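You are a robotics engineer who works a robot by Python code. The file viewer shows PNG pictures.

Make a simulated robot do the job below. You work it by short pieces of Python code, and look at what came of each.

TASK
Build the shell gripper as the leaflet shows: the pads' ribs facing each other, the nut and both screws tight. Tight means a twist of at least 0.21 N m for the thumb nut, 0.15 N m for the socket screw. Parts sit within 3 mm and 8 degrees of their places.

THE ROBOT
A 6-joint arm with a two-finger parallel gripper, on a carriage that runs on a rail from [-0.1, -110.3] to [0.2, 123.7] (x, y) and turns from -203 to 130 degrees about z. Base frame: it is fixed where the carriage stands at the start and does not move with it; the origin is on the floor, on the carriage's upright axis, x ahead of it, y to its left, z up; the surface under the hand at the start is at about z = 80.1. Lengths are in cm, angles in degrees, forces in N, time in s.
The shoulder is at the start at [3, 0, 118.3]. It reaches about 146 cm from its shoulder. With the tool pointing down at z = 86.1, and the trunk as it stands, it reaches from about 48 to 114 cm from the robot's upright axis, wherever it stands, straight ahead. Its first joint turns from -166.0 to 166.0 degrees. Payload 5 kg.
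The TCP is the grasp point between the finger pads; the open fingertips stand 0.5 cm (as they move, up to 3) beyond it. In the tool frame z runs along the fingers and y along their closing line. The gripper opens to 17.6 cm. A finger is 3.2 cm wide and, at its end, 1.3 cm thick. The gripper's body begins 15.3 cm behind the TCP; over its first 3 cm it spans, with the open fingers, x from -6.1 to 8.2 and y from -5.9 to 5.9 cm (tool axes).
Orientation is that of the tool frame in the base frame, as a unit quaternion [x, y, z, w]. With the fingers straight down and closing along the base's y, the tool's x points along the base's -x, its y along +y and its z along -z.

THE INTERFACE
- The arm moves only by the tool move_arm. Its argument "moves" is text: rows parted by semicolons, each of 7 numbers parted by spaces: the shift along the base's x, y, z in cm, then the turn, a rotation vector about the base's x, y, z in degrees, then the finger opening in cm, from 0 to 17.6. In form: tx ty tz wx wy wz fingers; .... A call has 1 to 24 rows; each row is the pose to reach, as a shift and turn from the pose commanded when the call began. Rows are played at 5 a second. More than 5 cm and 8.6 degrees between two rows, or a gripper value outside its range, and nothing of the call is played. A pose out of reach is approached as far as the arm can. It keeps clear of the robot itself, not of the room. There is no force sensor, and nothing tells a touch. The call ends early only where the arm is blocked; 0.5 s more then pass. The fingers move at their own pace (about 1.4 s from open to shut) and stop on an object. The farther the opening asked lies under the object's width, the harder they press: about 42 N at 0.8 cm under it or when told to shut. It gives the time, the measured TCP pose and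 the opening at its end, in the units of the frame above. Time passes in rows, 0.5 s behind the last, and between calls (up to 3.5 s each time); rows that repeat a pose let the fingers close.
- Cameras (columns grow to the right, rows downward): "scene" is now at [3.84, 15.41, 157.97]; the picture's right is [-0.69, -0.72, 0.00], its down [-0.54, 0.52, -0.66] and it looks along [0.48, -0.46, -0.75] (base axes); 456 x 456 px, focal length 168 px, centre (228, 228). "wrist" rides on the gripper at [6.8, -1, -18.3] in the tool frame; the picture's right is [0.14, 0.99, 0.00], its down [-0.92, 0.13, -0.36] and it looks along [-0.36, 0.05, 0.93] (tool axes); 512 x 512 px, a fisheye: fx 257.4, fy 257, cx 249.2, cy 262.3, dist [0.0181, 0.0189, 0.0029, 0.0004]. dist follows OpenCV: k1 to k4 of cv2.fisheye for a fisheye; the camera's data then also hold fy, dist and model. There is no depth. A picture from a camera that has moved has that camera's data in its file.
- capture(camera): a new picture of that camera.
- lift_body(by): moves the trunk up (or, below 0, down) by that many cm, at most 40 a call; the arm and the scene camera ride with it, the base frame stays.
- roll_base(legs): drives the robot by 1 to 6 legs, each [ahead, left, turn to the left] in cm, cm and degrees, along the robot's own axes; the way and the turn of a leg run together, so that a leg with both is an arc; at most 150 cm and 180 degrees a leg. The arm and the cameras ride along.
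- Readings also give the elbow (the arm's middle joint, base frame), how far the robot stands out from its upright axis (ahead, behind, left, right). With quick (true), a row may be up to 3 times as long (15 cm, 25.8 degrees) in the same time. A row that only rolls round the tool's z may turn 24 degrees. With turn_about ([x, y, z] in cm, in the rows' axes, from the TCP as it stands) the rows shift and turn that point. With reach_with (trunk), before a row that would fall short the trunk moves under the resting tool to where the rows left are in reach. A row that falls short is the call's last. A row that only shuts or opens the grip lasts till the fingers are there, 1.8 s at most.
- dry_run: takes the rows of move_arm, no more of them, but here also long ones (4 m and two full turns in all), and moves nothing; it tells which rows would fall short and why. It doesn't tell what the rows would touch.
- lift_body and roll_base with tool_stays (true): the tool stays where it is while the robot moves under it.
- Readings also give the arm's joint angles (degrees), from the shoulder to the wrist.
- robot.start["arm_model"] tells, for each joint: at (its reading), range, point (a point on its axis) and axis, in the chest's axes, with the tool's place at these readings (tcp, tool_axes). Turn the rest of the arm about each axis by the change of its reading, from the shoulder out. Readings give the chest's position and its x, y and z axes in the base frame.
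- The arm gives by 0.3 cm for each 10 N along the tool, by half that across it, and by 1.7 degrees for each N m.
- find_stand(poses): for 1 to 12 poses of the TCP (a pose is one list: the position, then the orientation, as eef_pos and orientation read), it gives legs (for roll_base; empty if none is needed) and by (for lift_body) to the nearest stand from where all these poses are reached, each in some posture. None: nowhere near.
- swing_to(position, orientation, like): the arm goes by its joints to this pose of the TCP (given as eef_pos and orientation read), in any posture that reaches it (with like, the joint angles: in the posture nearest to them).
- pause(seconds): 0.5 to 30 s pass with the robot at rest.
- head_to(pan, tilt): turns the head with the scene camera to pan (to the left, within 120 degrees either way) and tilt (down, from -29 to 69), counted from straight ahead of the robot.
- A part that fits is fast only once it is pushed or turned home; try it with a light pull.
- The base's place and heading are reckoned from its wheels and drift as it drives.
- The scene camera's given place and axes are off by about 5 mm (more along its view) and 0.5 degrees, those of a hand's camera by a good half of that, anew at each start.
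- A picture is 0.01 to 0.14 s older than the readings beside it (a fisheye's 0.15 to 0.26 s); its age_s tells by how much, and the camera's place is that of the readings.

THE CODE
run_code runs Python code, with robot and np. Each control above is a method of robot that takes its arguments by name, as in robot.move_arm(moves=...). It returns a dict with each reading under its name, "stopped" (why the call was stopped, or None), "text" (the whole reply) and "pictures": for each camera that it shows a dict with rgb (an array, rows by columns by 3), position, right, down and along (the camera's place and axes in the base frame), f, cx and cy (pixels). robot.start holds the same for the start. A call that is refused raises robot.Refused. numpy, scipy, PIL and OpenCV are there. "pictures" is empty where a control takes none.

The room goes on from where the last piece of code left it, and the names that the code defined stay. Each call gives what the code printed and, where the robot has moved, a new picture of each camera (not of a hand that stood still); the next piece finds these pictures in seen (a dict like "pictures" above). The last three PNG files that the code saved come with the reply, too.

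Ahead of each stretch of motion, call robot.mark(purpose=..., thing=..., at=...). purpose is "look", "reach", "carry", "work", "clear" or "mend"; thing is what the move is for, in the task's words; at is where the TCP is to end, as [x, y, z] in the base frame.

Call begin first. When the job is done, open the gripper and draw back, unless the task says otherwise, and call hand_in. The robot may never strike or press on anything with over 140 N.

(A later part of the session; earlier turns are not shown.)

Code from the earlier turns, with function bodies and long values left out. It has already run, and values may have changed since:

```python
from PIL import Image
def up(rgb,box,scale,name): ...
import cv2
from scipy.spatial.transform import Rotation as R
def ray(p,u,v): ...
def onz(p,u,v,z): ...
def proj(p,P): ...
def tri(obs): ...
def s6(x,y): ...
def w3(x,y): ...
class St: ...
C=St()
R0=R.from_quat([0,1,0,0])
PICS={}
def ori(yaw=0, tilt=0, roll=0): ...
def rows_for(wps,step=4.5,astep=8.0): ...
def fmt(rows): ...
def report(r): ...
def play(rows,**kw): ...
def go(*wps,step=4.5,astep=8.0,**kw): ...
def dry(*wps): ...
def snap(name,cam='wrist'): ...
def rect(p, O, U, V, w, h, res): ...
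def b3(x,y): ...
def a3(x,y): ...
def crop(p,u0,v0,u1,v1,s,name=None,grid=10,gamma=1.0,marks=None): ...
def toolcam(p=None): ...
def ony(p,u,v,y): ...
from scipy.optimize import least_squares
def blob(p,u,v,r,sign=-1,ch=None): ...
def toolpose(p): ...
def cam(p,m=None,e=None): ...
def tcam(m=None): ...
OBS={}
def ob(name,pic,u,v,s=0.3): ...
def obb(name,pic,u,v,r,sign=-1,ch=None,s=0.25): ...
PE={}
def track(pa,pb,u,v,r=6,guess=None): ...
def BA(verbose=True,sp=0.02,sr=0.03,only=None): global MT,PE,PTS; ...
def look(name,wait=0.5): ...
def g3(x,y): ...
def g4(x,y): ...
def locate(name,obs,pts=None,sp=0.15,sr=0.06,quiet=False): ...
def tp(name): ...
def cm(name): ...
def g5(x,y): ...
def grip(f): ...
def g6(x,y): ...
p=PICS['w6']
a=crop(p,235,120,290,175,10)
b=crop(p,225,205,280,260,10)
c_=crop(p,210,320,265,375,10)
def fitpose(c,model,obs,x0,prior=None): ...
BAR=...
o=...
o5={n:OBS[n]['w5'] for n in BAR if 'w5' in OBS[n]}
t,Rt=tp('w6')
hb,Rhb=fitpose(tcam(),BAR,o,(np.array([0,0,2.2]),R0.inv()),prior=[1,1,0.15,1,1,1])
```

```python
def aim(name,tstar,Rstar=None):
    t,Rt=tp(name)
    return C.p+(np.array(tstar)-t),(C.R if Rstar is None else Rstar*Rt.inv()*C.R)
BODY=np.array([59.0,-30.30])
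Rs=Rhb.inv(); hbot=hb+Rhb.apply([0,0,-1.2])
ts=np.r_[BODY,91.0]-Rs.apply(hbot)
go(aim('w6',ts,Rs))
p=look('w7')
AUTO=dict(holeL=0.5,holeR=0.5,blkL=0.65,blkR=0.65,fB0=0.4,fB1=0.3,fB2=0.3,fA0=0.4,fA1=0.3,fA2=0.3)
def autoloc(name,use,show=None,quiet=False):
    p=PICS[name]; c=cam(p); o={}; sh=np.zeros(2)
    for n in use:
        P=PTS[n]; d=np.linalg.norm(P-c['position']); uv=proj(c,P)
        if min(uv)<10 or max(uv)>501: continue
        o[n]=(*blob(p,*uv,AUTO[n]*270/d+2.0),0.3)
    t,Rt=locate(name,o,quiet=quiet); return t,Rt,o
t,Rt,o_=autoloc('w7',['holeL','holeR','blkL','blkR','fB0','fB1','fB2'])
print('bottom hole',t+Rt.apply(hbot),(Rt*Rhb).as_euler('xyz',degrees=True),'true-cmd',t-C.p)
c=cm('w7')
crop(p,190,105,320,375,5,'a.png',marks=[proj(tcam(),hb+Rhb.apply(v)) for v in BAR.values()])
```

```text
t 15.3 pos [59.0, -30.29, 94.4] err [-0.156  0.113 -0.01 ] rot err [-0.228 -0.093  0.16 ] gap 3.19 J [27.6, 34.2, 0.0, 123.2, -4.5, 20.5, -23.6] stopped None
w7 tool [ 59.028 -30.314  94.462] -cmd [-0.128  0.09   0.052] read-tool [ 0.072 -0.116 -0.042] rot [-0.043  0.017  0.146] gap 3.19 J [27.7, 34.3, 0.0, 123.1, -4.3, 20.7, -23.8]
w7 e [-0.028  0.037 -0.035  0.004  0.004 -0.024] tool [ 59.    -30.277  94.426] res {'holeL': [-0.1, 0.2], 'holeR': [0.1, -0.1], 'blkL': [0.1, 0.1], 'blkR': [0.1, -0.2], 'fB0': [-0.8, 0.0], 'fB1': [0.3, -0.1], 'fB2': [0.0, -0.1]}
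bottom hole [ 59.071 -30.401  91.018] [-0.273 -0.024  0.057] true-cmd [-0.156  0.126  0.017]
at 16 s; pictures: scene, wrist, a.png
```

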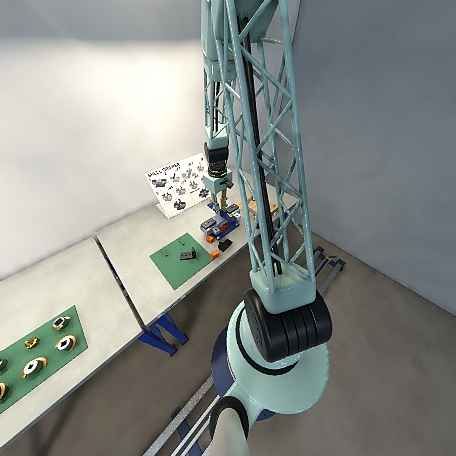

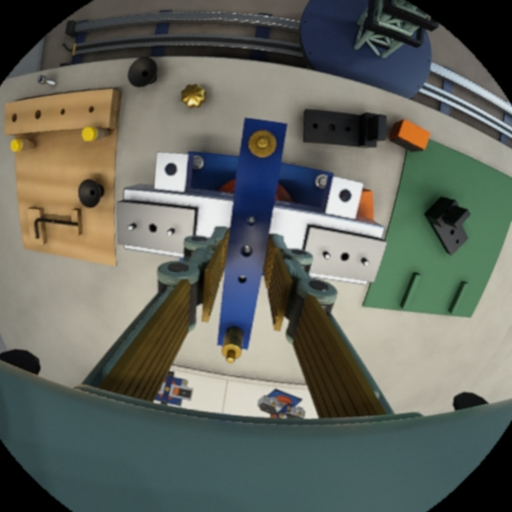

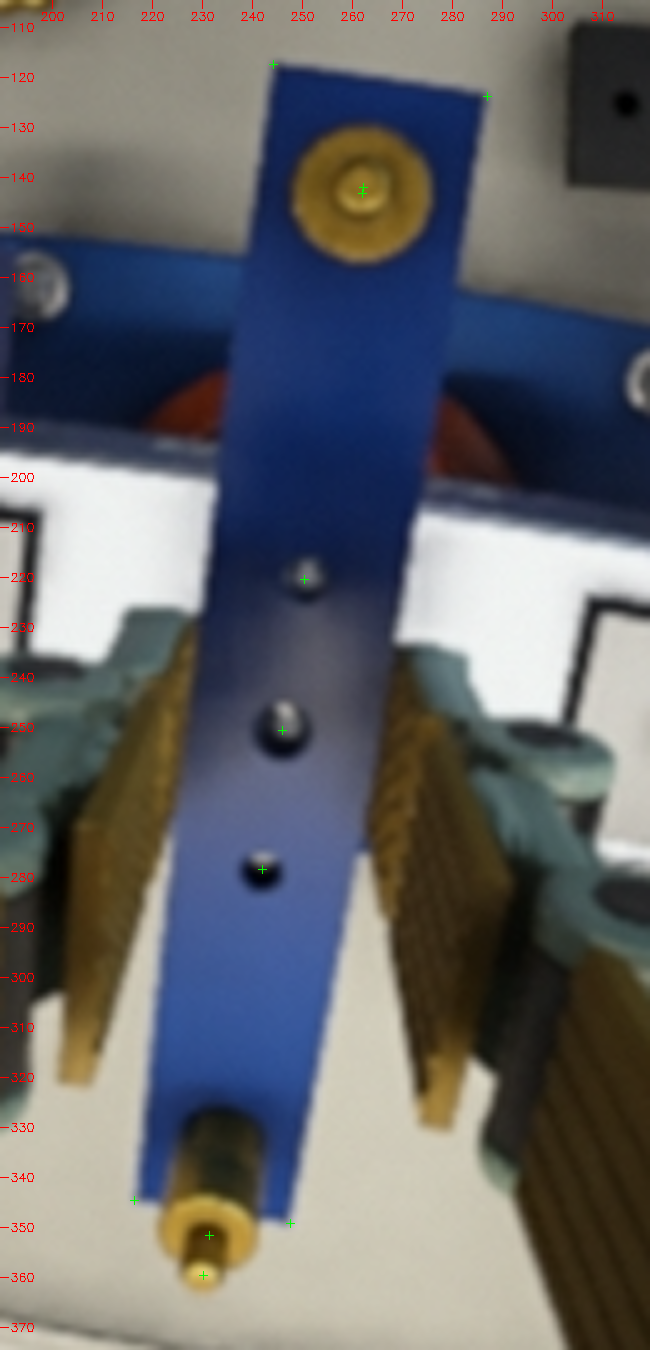

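```python
q=C.p+np.array([-0.06,0.09,-0.15])
go((q,),(q+[0,0,-0.55],),(q+[0,0,-1.45],))
p=look('w8')
t,Rt,o_=autoloc('w8',['holeL','holeR','blkL','blkR','fB1','fB2'])
print('bottom hole',t+Rt.apply(hbot),(Rt*Rhb).as_euler('xyz',degrees=True),'true-cmd',t-C.p)
crop(p,190,105,320,375,5,'a.png',marks=[proj(tcam(),hb+Rhb.apply(v)) for v in BAR.values()])
```

```text
t 16.8 pos [58.89, -30.33, 92.89] err [-0.206 -0.017  0.08 ] rot err [-0.113 -0.093  0.161] gap 3.19 J [27.7, 35.7, 0.0, 123.4, -4.6, 18.9, -23.4] stopped None
w8 tool [ 59.011 -30.417  92.634] -cmd [-0.085 -0.104 -0.175] read-tool [-0.091  0.077  0.236] rot [-0.136  0.073  0.036] gap 3.19 J [27.7, 35.7, 0.0, 123.4, -4.7, 19.0, -23.4]
w8 e [-0.052  0.192  0.103  0.012  0.016 -0.   ] tool [ 58.958 -30.225  92.737] res {'holeL': [-0.0, 0.1], 'holeR': [0.1, -0.0], 'blkL': [-0.1, 0.0], 'blkR': [0.0, 0.0], 'fB1': [0.2, -0.2], 'fB2': [0.0, -0.0]}
bottom hole [ 59.025 -30.355  89.329] [-0.359  0.044 -0.029] true-cmd [-0.137  0.088 -0.073]
at 17 s; pictures: scene, wrist, a.png
```

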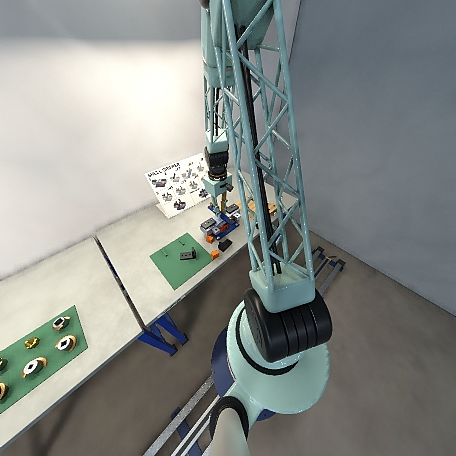

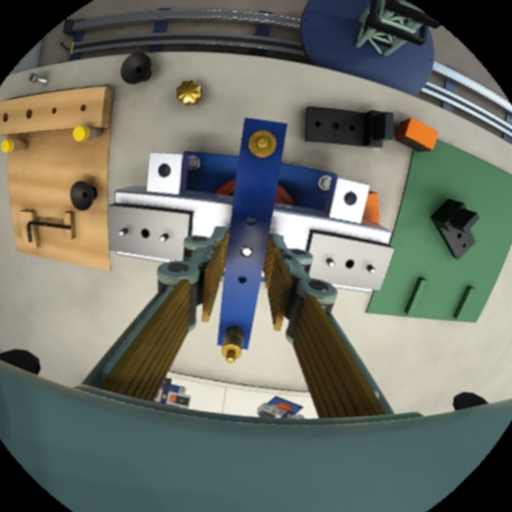

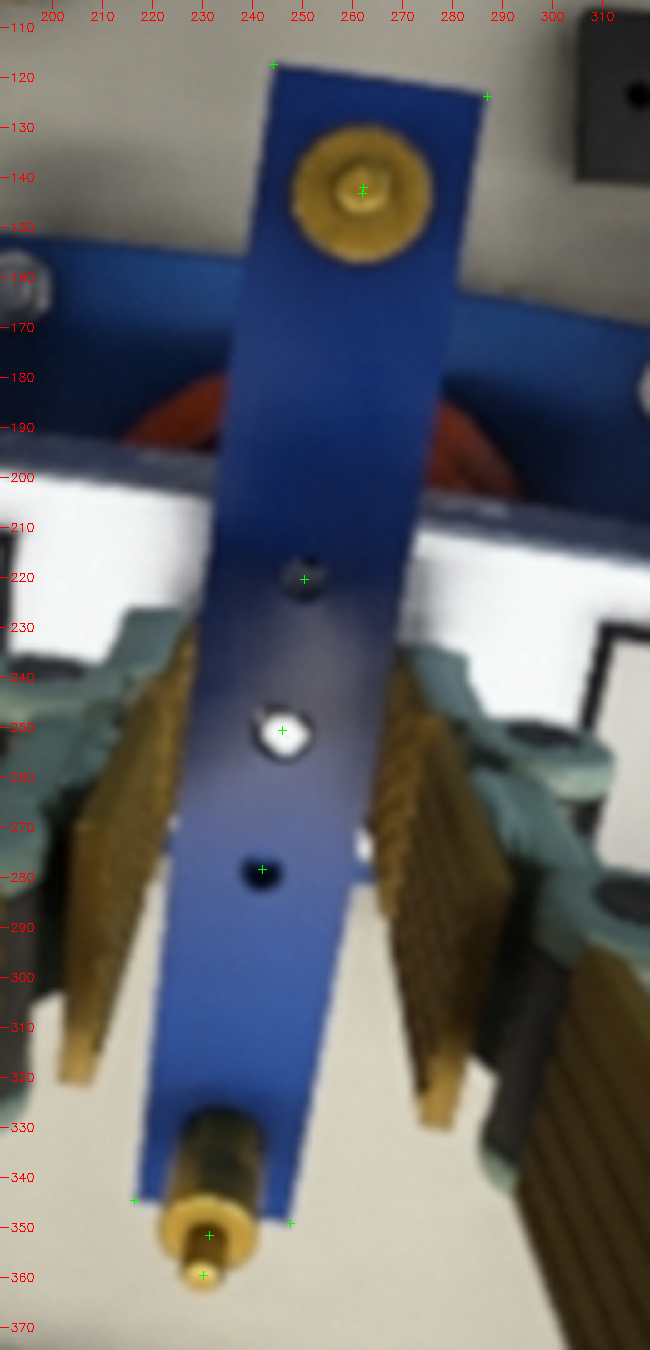

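```python
q=C.p+np.array([-0.02,0.04,0])
go((q+[0,0,-0.7],),(q+[0,0,-1.45],))
p=look('w9')
t,Rt,o_=autoloc('w9',['holeL','holeR','blkL','blkR','fB1','fB2'])
print('bottom hole',t+Rt.apply(hbot),(Rt*Rhb).as_euler('xyz',degrees=True),'true-cmd',t-C.p)
a=crop(p,190,105,320,375,5,marks=[proj(tcam(),hb+Rhb.apply(v)) for v in BAR.values()])
b=crop(p,140,40,240,175,10)
Image.fromarray(np.hstack([a,b])).save('a.png')
```

```text
t 17.9 pos [58.91, -30.4, 91.8] err [-0.166 -0.127  0.44 ] rot err [ 0.003  0.017 -0.069] gap 3.19 J [27.7, 36.7, 0.0, 123.6, -4.9, 17.8, -23.0] stopped None
w9 tool [ 59.08  -30.227  91.668] -cmd [0.005 0.047 0.309] read-tool [-0.17  -0.173  0.132] rot [-0.058  0.043  0.001] gap 3.19 J [27.7, 36.7, 0.0, 123.6, -4.8, 17.8, -23.1]
w9 e [-0.141  0.004 -0.061  0.01   0.008 -0.027] tool [ 58.939 -30.223  91.608] res {'holeL': [-0.1, 0.1], 'holeR': [0.0, -0.1], 'blkL': [-0.1, 0.1], 'blkR': [0.0, -0.1], 'fB1': [0.1, -0.1], 'fB2': [0.0, 0.0]}
bottom hole [ 59.008 -30.348  88.199] [-0.282  0.006 -0.091] true-cmd [-0.136  0.051  0.248]
at 18 s; pictures: scene, wrist, a.png
```

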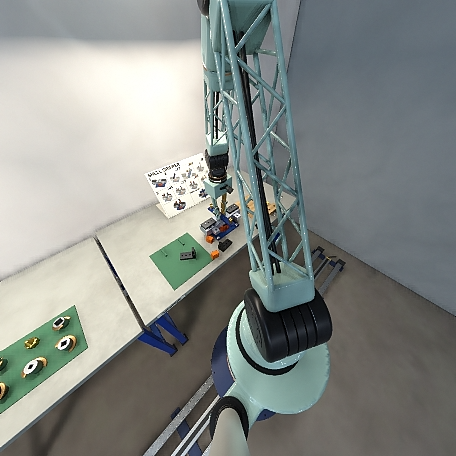

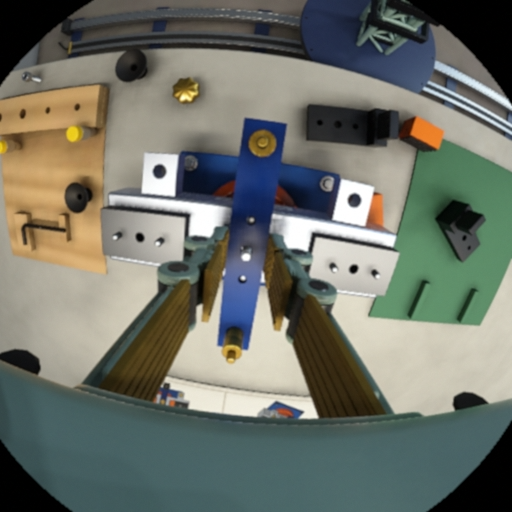

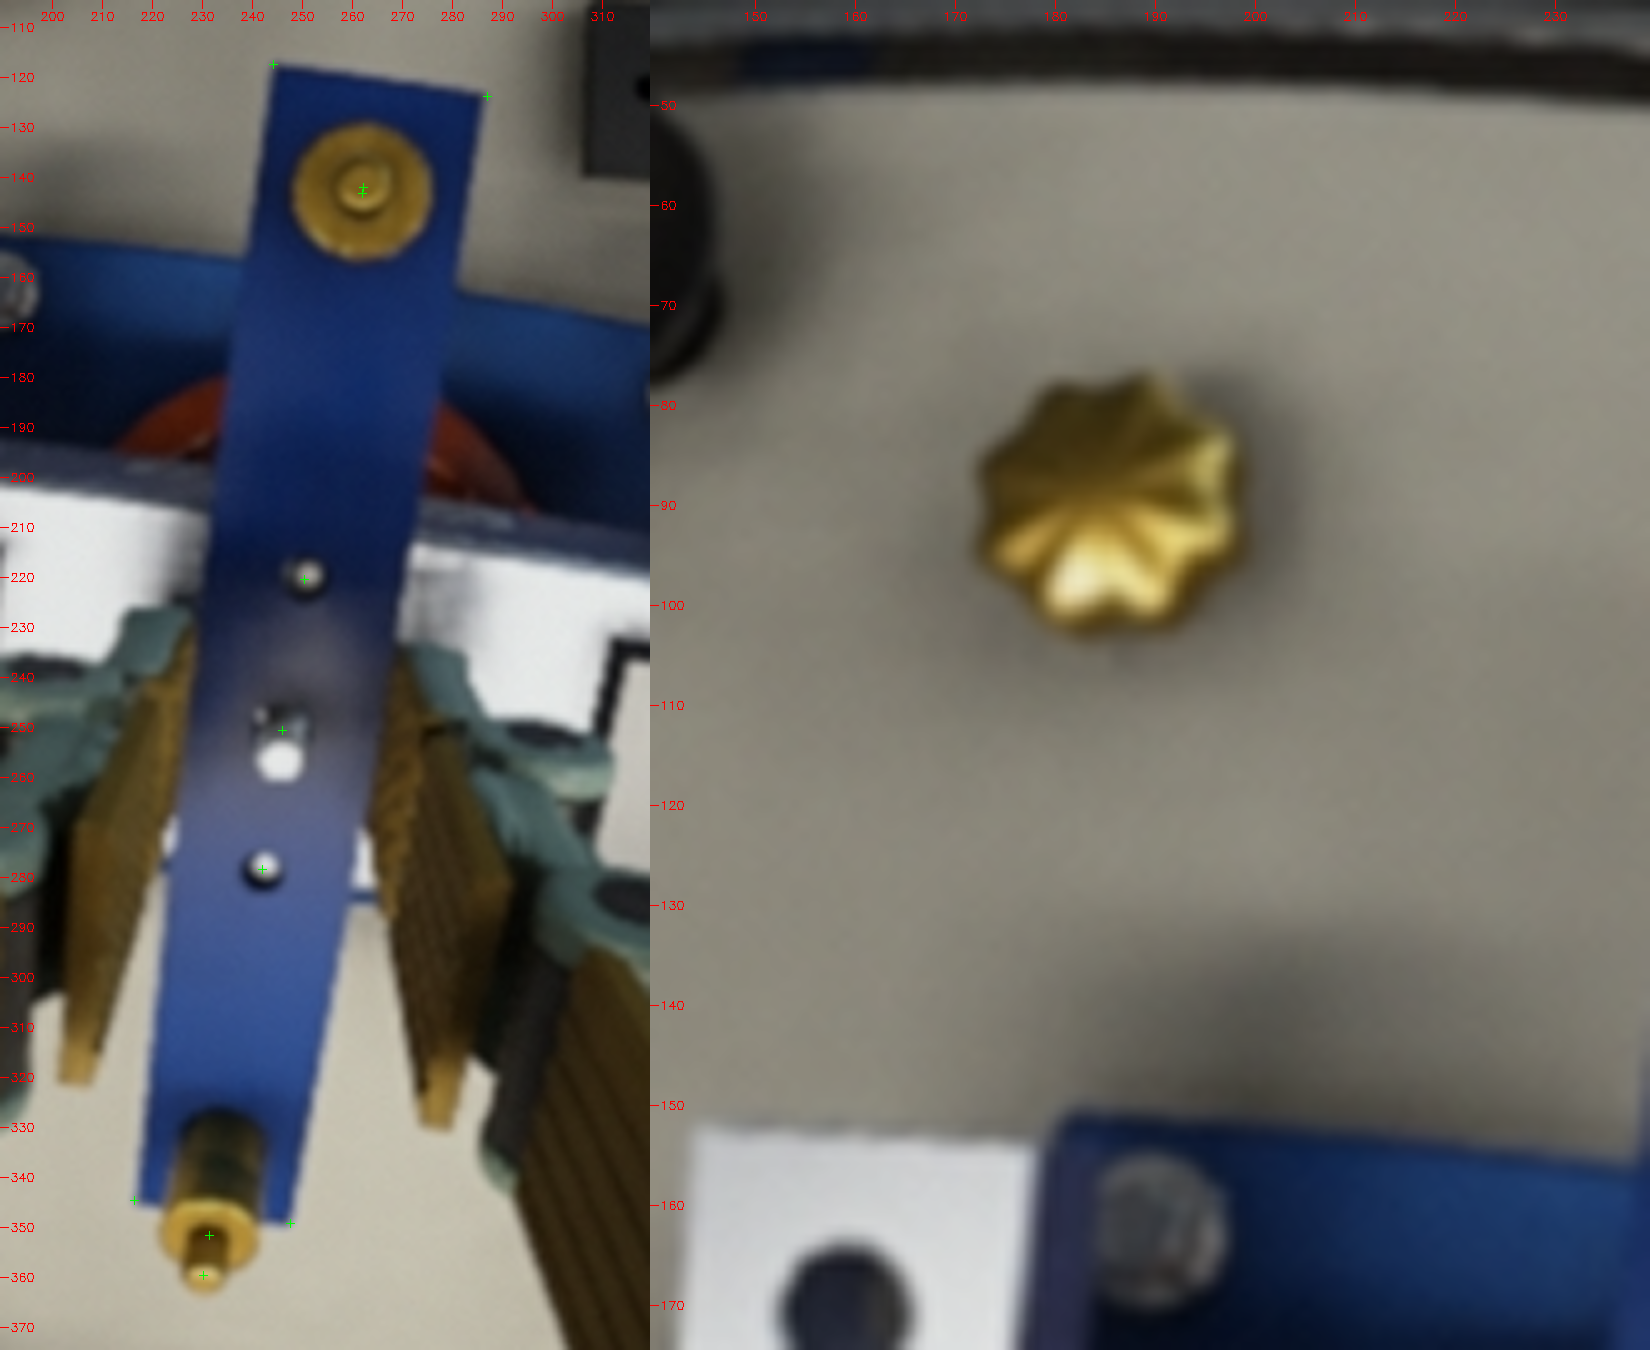

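```python
def ortho(name,cx,cy,z,half,res=60,gamma=1.0,marks=None,lab=True):
    c=cm(name); im=rect(c,[cx-half,cy-half,z],[0,1,0],[1,0,0],2*half,2*half,res)  # right=+y, down=+x
    if gamma!=1: im=(255*(im/255.)**gamma).astype(np.uint8)
    im=im.copy()
    for k in range(int(np.ceil(cy-half)),int(cy+half)+1):
        x=int((k-cy+half)*res); cv2.line(im,(x,0),(x,7),(255,0,0),1); cv2.putText(im,str(k),(x-12,18),0,0.38,(255,0,0),1)
    for k in range(int(np.ceil(cx-half)),int(cx+half)+1):
        y=int((k-cx+half)*res); cv2.line(im,(0,y),(7,y),(255,0,0),1); cv2.putText(im,str(k),(8,y+4),0,0.38,(255,0,0),1)
    if lab: cv2.putText(im,name+' z=%.2f'%z,(30,im.shape[0]-8),0,0.45,(0,255,255),1)
    for m in (marks if marks is not None else []):
        cv2.drawMarker(im,(int(round((m[1]-cy+half)*res)),int(round((m[0]-cx+half)*res))),(0,255,0),cv2.MARKER_CROSS,9,1)
    return im
def save(ims,name='a.png'):
    if isinstance(ims[0],list): im=np.vstack([np.hstack(r) for r in ims])
    else: im=np.hstack(ims)
    Image.fromarray(im).save(name)
print(tri([(cm('w9'),184.7,89.6),(cm('w0'),287.3,167.4),(cm('w6'),*g6(445,66))]))
save([[ortho(n,45,-39.6,z,3,70) for n in ('w0','w6','w9')] for z in (81.0,82.0)])
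```

```text
(array([ 44.669, -39.421,  81.111]), [array([0.2, 0.1]), array([-0.1,  0.1]), array([-0.1, -0.3])])
at 18 s; pictures: a.png
```

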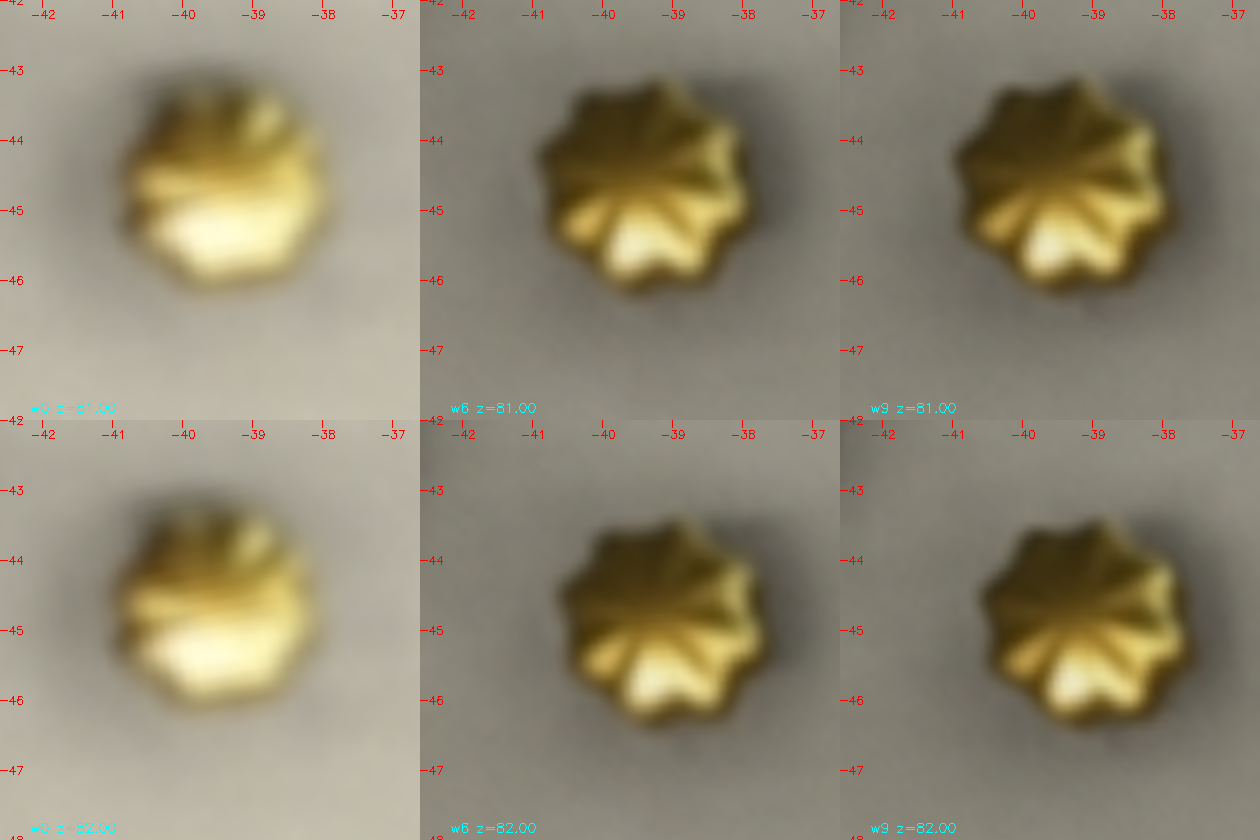

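```python
robot.mark(purpose='clear',thing='blue bar',at=[59,-30.3,97])
q=C.p.copy()
go((q+[0,0,0.3],None,4.6))
robot.mark(purpose='reach',thing='thumb nut',at=[44.7,-39.4,83.3])
go((q+[0,-0.1,3.5],),([57,-32,97.5],ori(2)),([47,-38.3,97.2],ori(9)),([44.8,-39.45,93.5],ori(11.5)),([44.8,-39.5,87.5],ori(11.5),None,3))
p=look('w10')
crop(p,0,60,512,400,3,'a.png',grid=20)
```

```text
t 19.2 pos [58.96, -30.43, 91.79] err [-0.116 -0.157  0.13 ] rot err [ 0.003  0.017 -0.069] gap 4.52 J [27.7, 36.7, 0.0, 123.5, -4.8, 17.9, -23.2] stopped None
t 21.5 pos [44.74, -39.56, 87.55] err [-0.06 -0.06  0.05] rot err [ 0.     0.    -0.022] gap 4.52 J [43.4, 38.8, 0.0, 130.2, -0.3, 11.0, -54.6] stopped None
w10 tool [ 44.881 -39.477  87.43 ] -cmd [ 0.081  0.023 -0.07 ] read-tool [-0.151 -0.093  0.1  ] rot [-0.191  0.02  -0.12 ] gap 4.52 J [43.4, 38.8, 0.0, 130.2, -0.4, 10.8, -54.5]
at 22 s; pictures: scene, wrist, a.png
```

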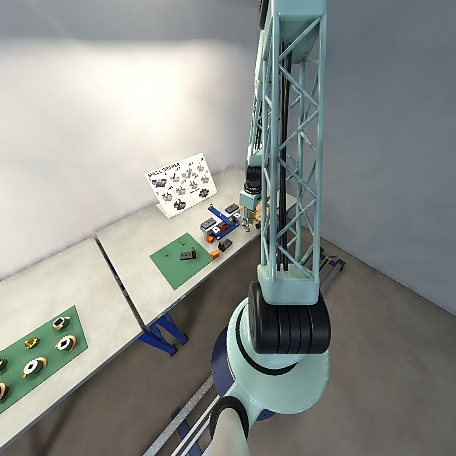

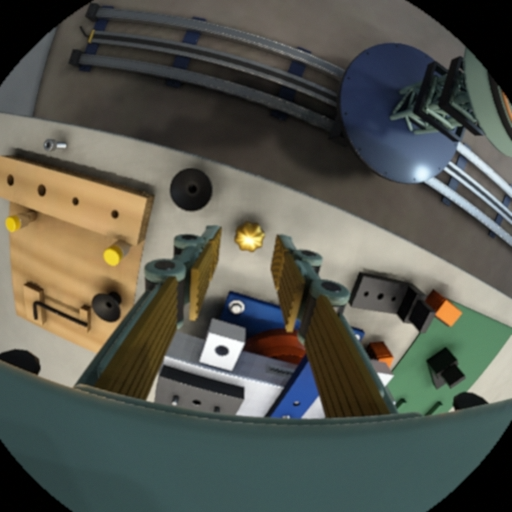

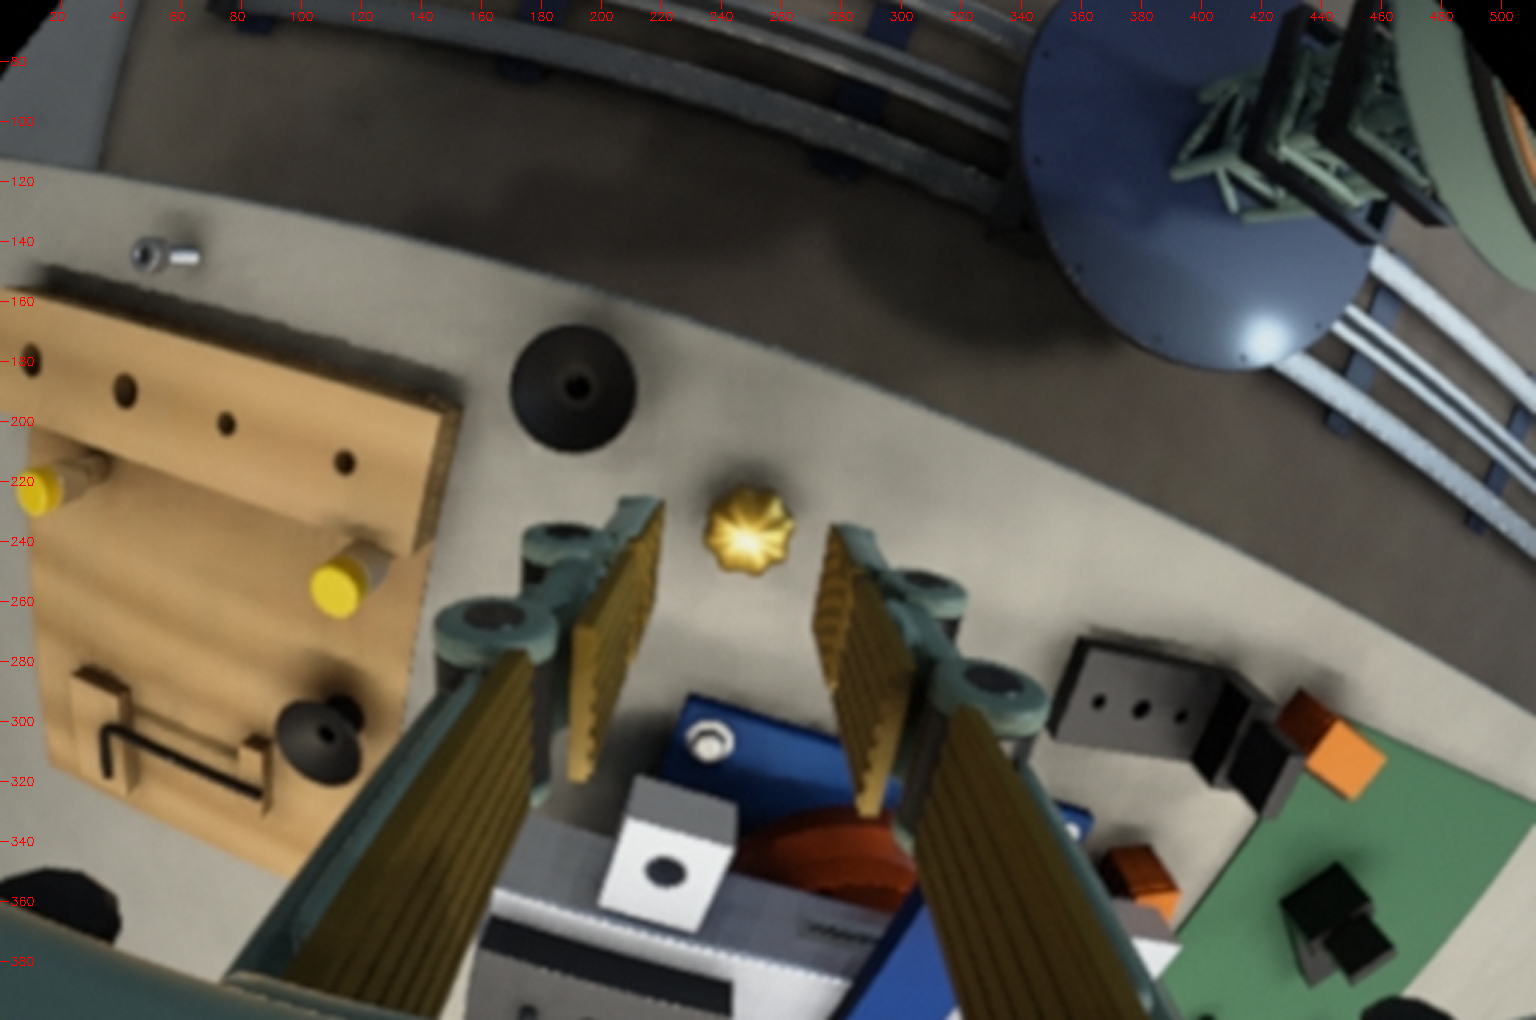

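```python
def g10(x,y): return (x/3-.5,60+y/3-.5)
for n in ('holeL','holeR','blkL','blkR','fB1','fB2'): OBS[n]['w9']=o_[n]
for n,a,r in [('blkR',(665,872),8.5),('fB2',(1098,701),4),('fB0',(1141,709),4.5),('fB1',(1180,716),3.5),('cupA',(326,733),4),('cupB',(578,386),6),('wh4',(345,462),5.5),('wh3',(226,423),5.5),('wh2',(125,391),7.5),('wh1',(31,360),7)]:
    print(n,obb(n,'w10',*g10(*a),r))
for n,a,r in [('cupB',(253.3,146.6),3),('wh4',(210.6,166.8),3.5),('wh3',(183,164),3.5),('wh2',(156.7,162.2),4.5),('wh1',(129.4,160.7),4.5)]:
    print(n,obb(n,'w0',*a,r))
ob('plugA','w0',214.6,187.7,.4); ob('plugB','w0',136.5,185.5,.4)
a=crop(PICS['w9'],0,40,170,270,5); b=crop(PICS['w10'],0,120,170,350,5)
save([a,b])
save([crop(PICS['w10'],225,212,275,262,12),crop(PICS['w10'],35,125,85,175,12)],'b.png')
```

```text
blkR (np.float64(221.46), np.float64(350.21))
fB2 (np.float64(365.84), np.float64(293.51))
fB0 (np.float64(379.92), np.float64(296.05))
fB1 (np.float64(393.11), np.float64(298.52))
cupA (np.float64(108.3), np.float64(304.34))
cupB (np.float64(192.12), np.float64(188.73))
wh4 (np.float64(114.57), np.float64(213.83))
wh3 (np.float64(75.13), np.float64(200.98))
wh2 (np.float64(41.44), np.float64(190.05))
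wh1 (np.float64(10.14), np.float64(179.98))
cupB (np.float64(253.2), np.float64(146.74))
wh4 (np.float64(210.69), np.float64(166.91))
wh3 (np.float64(183.14), np.float64(164.31))
wh2 (np.float64(156.85), np.float64(162.45))
wh1 (np.float64(129.68), np.float64(160.96))
at 22 s; pictures: a.png, b.png
```

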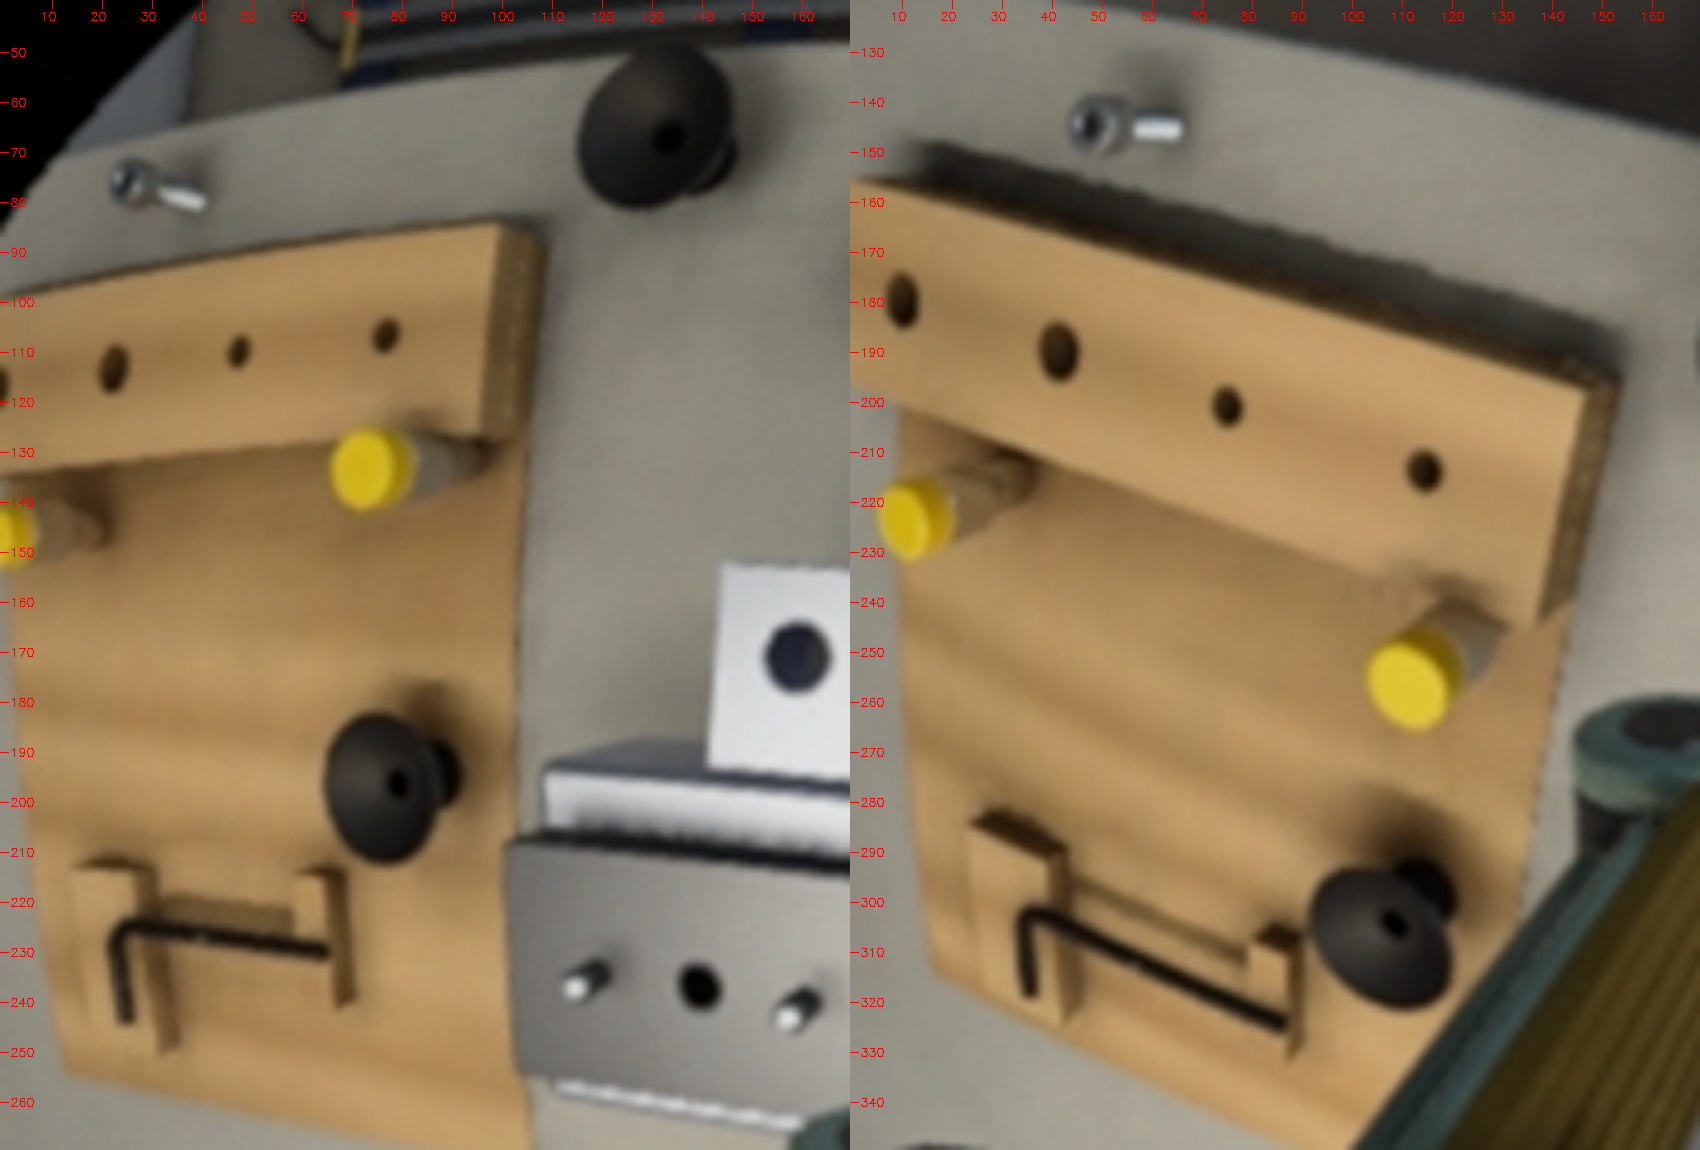

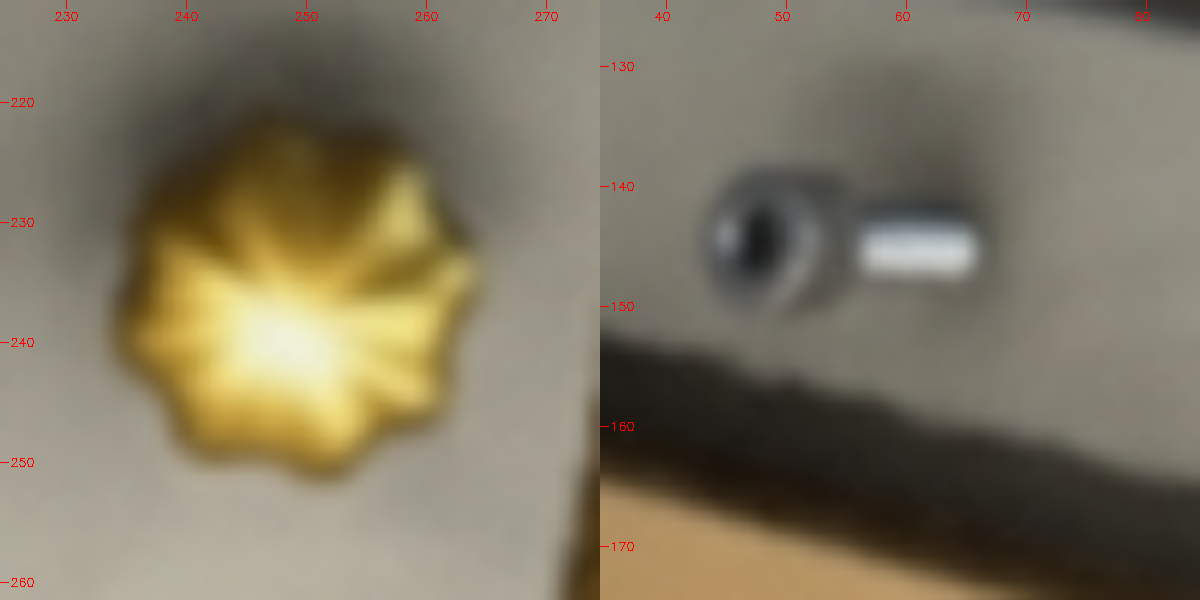

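```python
for n,a,r in [('cupA',(79.2,196.4),3.5),('cupB',(133.4,67.4),4.5),('wh4',(76.8,106.8),4.5),('wh3',(47.4,110),4.5),('wh2',(22.4,113.3),6)]:
    print(n,obb(n,'w9',*a,r))
ob('plugA','w9',72.0,133.4,.5); ob('plugA','w10',111.2,256.7,.5); ob('plugB','w10',11,224,.6)
ob('scrA','w9',25.2,76.3,.5); ob('scrA','w10',47.8,144.5,.4); ob('scrA','w0',160.3,135,.6)
ob('scrAb','w9',39.2,79.8,.7); ob('scrAb','w10',64.3,145,.7)
ob('nut','w10',249,237.3,.5); ob('nut','w9',184.7,89.6,.5); ob('nut','w0',287.3,167.4,.5); ob('nut','w6',*g6(445,66),.5)
ob('keyS','w9',24.8,244.2,.6); ob('keyS','w10',35.7,319.2,.6); ob('keyS','w0',144.9,258.7,.6)
ob('keyL','w9',65.2,230.1,.6); ob('keyL','w10',86.6,324.8,.6); ob('keyL','w0',188.5,248.9,.6)
ob('boardb','w9',12.2,254.4,.8); ob('boardb','w10',16.4,314.4,.8)
ob('blockc','w9',99,84.3,.7); ob('blockc','w10',146.6,197.6,.7)
BA(sp=0.11,sr=0.05,only=['nut','scr','cup','wh','plug','key','boar','block','hole','stud','blk','fB'])
t,Rt=tp('w10'); print(t,t-C.p,PE['w10'])
save([[ortho(n,44.7,-39.4,z,3,70) for n in ('w0','w9','w10')] for z in (81.0,81.6)])
```

```text
cupA (np.float64(79.01), np.float64(196.33))
cupB (np.float64(133.17), np.float64(66.88))
wh4 (np.float64(76.78), np.float64(106.73))
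wh3 (np.float64(47.38), np.float64(109.96))
wh2 (np.float64(22.35), np.float64(113.59))
holeR [ 59.037 -39.507  89.823] {'w0': [-0.1, -0.0], 'w1': [0.0, -0.1], 'w6': [0.0, 0.1], 'w9': [-0.0, -0.0]}
holeL [ 59.047 -21.067  89.837] {'w1': [-0.0, 0.0], 'w3': [0.0, -0.0], 'w4': [0.0, -0.0], 'w5': [-0.0, -0.0], 'w6': [0.1, -0.0], 'w9': [-0.0, 0.0]}
blkR [ 53.526 -38.795  87.714] {'w0': [0.2, 0.1], 'w1': [-0.1, -0.1], 'w10': [-0.0, -0.1], 'w6': [0.0, 0.1], 'w9': [-0.0, -0.1]}
blkL [ 53.527 -21.778  87.76 ] {'w0': [-0.0, 0.0], 'w1': [-0.1, -0.3], 'w3': [0.1, -0.3], 'w4': [-0.5, 0.2], 'w6': [0.1, 0.0], 'w9': [-0.0, 0.0]}
cupA [ 57.693 -52.375  81.677] {'w0': [-0.1, -0.1], 'w1': [-0.3, 0.0], 'w10': [0.1, -0.0], 'w9': [0.0, 0.0]}
board [ 68.977 -49.886  79.74 ] {'w0': [-0.1, -0.2], 'w1': [0.3, 0.0], 'w3': [-0.1, 0.1], 'w4': [-0.0, -0.2], 'w6': [0.1, 0.0]}
stud [ 59.003 -30.305  90.736] {'w1': [0.1, 0.0], 'w3': [0.0, -0.1], 'w4': [-0.1, -0.0]}
fB2 [ 46.421 -24.721  81.165] {'w0': [0.1, -0.1], 'w10': [0.0, 0.1], 'w3': [-0.2, 0.1], 'w4': [-0.1, 0.1], 'w6': [-0.1, -0.1], 'w9': [0.0, 0.0]}
fB0 [ 46.151 -22.743  81.151] {'w0': [0.1, 0.0], 'w10': [-0.0, 0.0], 'w3': [-0.1, -0.0], 'w4': [0.1, 0.2], 'w6': [-0.1, -0.0]}
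fB1 [ 45.887 -20.746  81.161] {'w0': [-0.1, 0.0], 'w10': [0.1, 0.0], 'w3': [-0.1, 0.2], 'w6': [-0.1, 0.0], 'w9': [0.0, -0.1]}
studB [ 58.954 -30.323  88.204] {'w3': [0.2, 0.1], 'w4': [-0.1, -0.2]}
cupB [ 42.016 -45.897  81.502] {'w0': [0.2, 0.1], 'w10': [-0.1, -0.1], 'w9': [-0.0, 0.0]}
wh4 [ 46.525 -52.806  82.11 ] {'w0': [-0.0, 0.0], 'w10': [-0.0, 0.0], 'w9': [0.0, -0.0]}
wh3 [ 46.531 -57.814  82.103] {'w0': [-0.0, -0.0], 'w10': [-0.0, 0.0], 'w9': [0.0, -0.0]}
wh2 [ 46.544 -62.823  82.078] {'w0': [-0.1, -0.1], 'w10': [0.1, 0.1], 'w9': [-0.0, -0.0]}
wh1 [ 46.536 -68.295  82.114] {'w0': [-0.0, -0.0], 'w10': [0.0, 0.0]}
plugA [ 49.938 -51.389  84.341] {'w0': [0.1, 0.2], 'w10': [-0.1, -0.1], 'w9': [0.1, -0.1]}
plugB [ 50.866 -65.735  83.96 ] {'w0': [0.0, 0.1], 'w10': [-0.1, -0.1]}
scrA [ 41.482 -62.627  82.247] {'w0': [-0.1, -0.2], 'w10': [0.1, 0.1], 'w9': [-0.2, 0.0]}
scrAb [ 41.466 -62.488  79.648] {'w10': [-0.1, 0.0], 'w9': [0.2, -0.1]}
nut [ 44.759 -39.364  81.367] {'w0': [0.2, 0.3], 'w10': [-0.2, -0.1], 'w6': [-0.1, -0.3], 'w9': [0.2, 0.1]}
keyS [ 65.78  -64.625  81.625] {'w0': [0.3, -0.0], 'w10': [-0.1, -0.2], 'w9': [-0.1, 0.2]}
keyL [ 62.641 -55.595  81.332] {'w0': [0.3, 0.3], 'w10': [0.2, -0.3], 'w9': [-0.3, 0.0]}
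boardb [ 68.971 -70.795  79.958] {'w10': [-0.2, 0.1], 'w9': [0.2, -0.1]}
blockc [ 44.005 -49.815  82.086] {'w10': [-0.1, 0.0], 'w9': [0.2, -0.1]}
MT [-0.036  0.296  0.489  0.05  -0.36  -0.13 ] sd [0.041 0.049 0.114 0.117 0.109 0.089] cost 40.77063583618982 250
[ 44.851 -39.521  87.375] [ 0.051 -0.021 -0.125] [-0.031 -0.044 -0.055  0.024  0.007  0.013]
at 22 s; pictures: a.png
```

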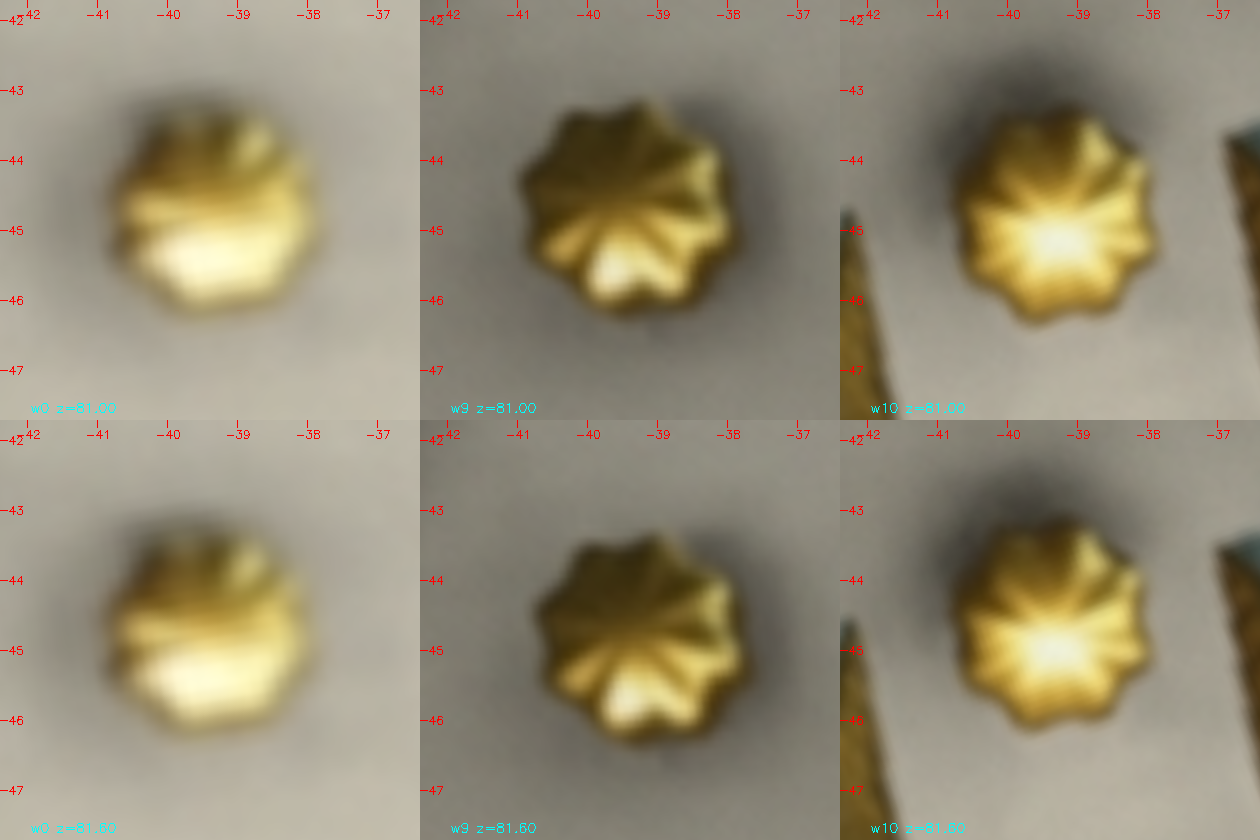

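```python
q=aim('w10',[44.75,-39.37,83.25])[0]
go((q,ori(10.8),4.0,2.2))
grip(2.35)
p=look('w11')
AUTO.update(wh4=0.36,wh3=0.36,wh2=0.55,wh1=0.55,cupA=0.3,cupB=0.35)
t,Rt,o_=autoloc('w11',['wh4','wh3','wh2','cupB','fB0','fB2','cupA'])
print(t-C.p)
crop(p,205,205,295,295,10,'a.png',marks=[proj(cm('w11'),PTS['nut'])])
```

```text
t 23.2 pos [44.74, -39.26, 83.45] err [0.041 0.089 0.075] rot err [-0.114 -0.011  0.108] gap 4.05 J [43.3, 42.7, 0.0, 130.7, -0.6, 6.5, -53.7] stopped None
t 23.8 pos [44.74, -39.26, 83.46] err [0.041 0.089 0.085] rot err [-0.114 -0.011  0.108] gap 2.7 J [43.3, 42.7, 0.0, 130.7, -0.6, 6.4, -53.7] stopped None
w11 tool [ 44.656 -39.268  83.434] -cmd [-0.043  0.081  0.059] read-tool [0.084 0.008 0.026] rot [-0.131  0.009  0.054] gap 2.7 J [43.3, 42.7, 0.0, 130.7, -0.6, 6.5, -53.7]
w11 e [-0.014  0.023 -0.068 -0.008  0.002  0.013] tool [ 44.643 -39.245  83.365] res {'wh4': [0.0, -0.0], 'wh3': [-0.0, 0.0], 'wh2': [-0.0, -0.1], 'cupB': [-0.0, 0.1], 'fB0': [0.0, -0.1], 'fB2': [0.0, -0.0], 'cupA': [0.0, 0.0]}
[-0.057  0.104 -0.009]
at 24 s; pictures: scene, wrist, a.png
```

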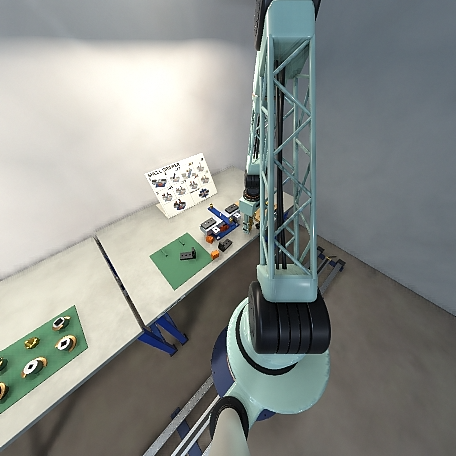

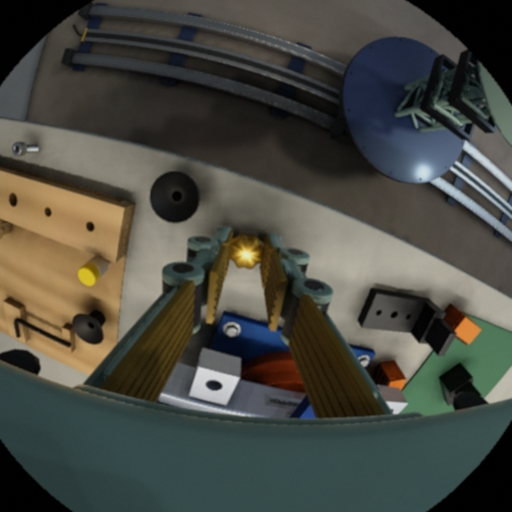

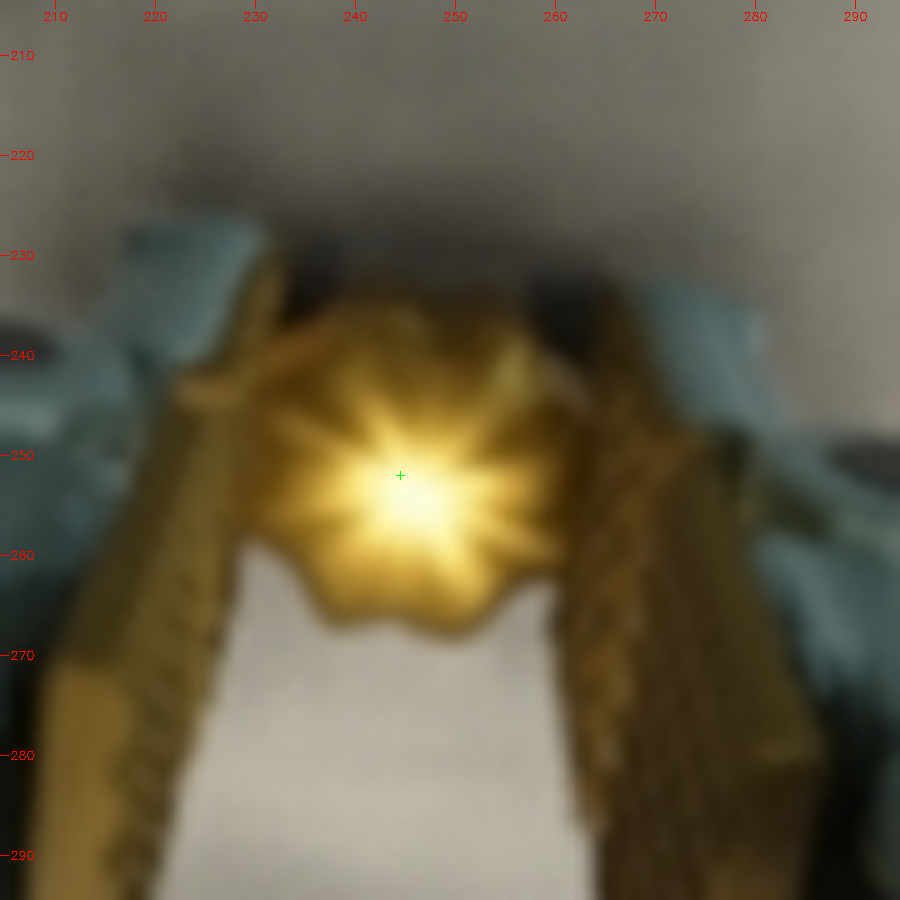

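```python
tc=tcam()
for z in (1.9,2.2):
    a=onz(tc,238.3,267.6,z); b=onz(tc,250.3,268.5,z); print(z,a,b,(a+b)/2+[1.37,0,0])
NUT=np.array([0.0,0.0,3.65])
robot.mark(purpose='carry',thing='thumb nut',at=[59.0,-30.3,94.4])
q=C.p.copy()
wps=[(q+[0,0,3],),([45,-39.2,91],ori(25),None,4.5,15),([47,-38,97],ori(60),None,4.5,18),([53,-34,98],ori(95),None,4.5,18),([58.5,-30.7,97.6],ori(130),None,4.5,18),([59.1,-30.35,95.3],ori(141),None,2.5,18)]
try:
    go(*wps)
except robot.Refused as e:
    print('refused',e)
```

```text
1.9 [-1.495 -0.462  1.9  ] [-1.433  0.535  1.9  ] [-0.094  0.036  1.9  ]
2.2 [-1.622 -0.458  2.2  ] [-1.559  0.554  2.2  ] [-0.221  0.048  2.2  ]
refused row 4 steps farther than a row can; nothing moved
at 24 s; pictures: scene, wrist
```

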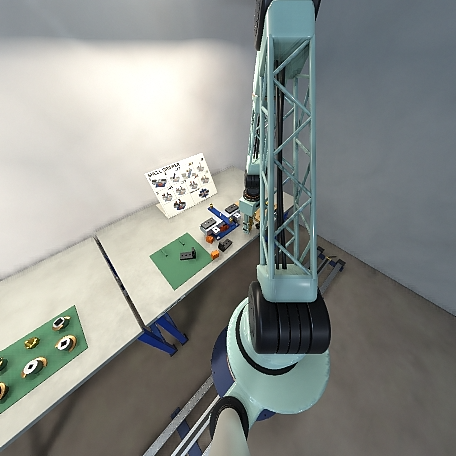

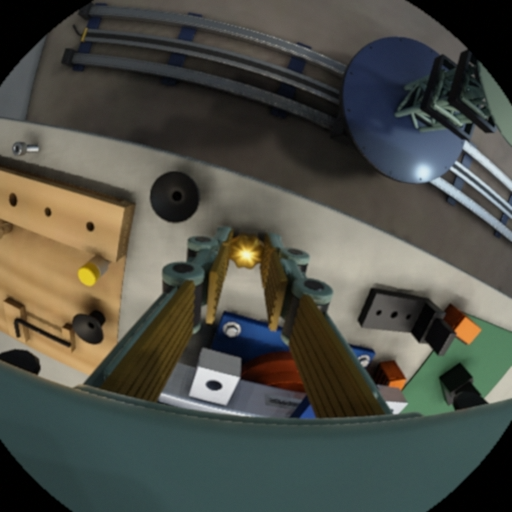

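```python
NUT=np.array([-0.11,0.02,3.65])
Rs=ori(141); ts=np.r_[BODY,91.5]-Rs.apply(NUT)
go((q+[0,0,3],ori(19)),([45,-39.2,91.5],ori(35.5)),([47,-38,97.2],ori(60.5)),([53,-34,98],ori(94)),([58.3,-30.8,97.6],ori(124.4)),(ts+[0.08,-0.03,0],Rs),astep=8.4)
p=look('w12')
c=cam(p)
crop(p,90,90,420,390,4.5,'a.png',grid=20,marks=[proj(c,PTS[n]) for n in ('holeL','holeR','pinLi','pinLo','pinRi','blkL','blkR','stud')])
```

```text
t 28.0 pos [59.06, -30.47, 95.16] err [-0.118 -0.086  0.01 ] rot err [-0.    -0.     0.101] gap 2.7 J [28.5, 34.3, 0.0, 121.4, 0.0, 24.3, -169.5] stopped None
w12 tool [ 58.986 -30.387  95.092] -cmd [-0.192 -0.003 -0.058] read-tool [ 0.094 -0.093  0.068] rot [ 0.088 -0.225 -0.245] gap 2.7 J [28.6, 34.3, 0.0, 121.5, 0.4, 24.1, -169.8]
at 28 s; pictures: scene, wrist, a.png
```

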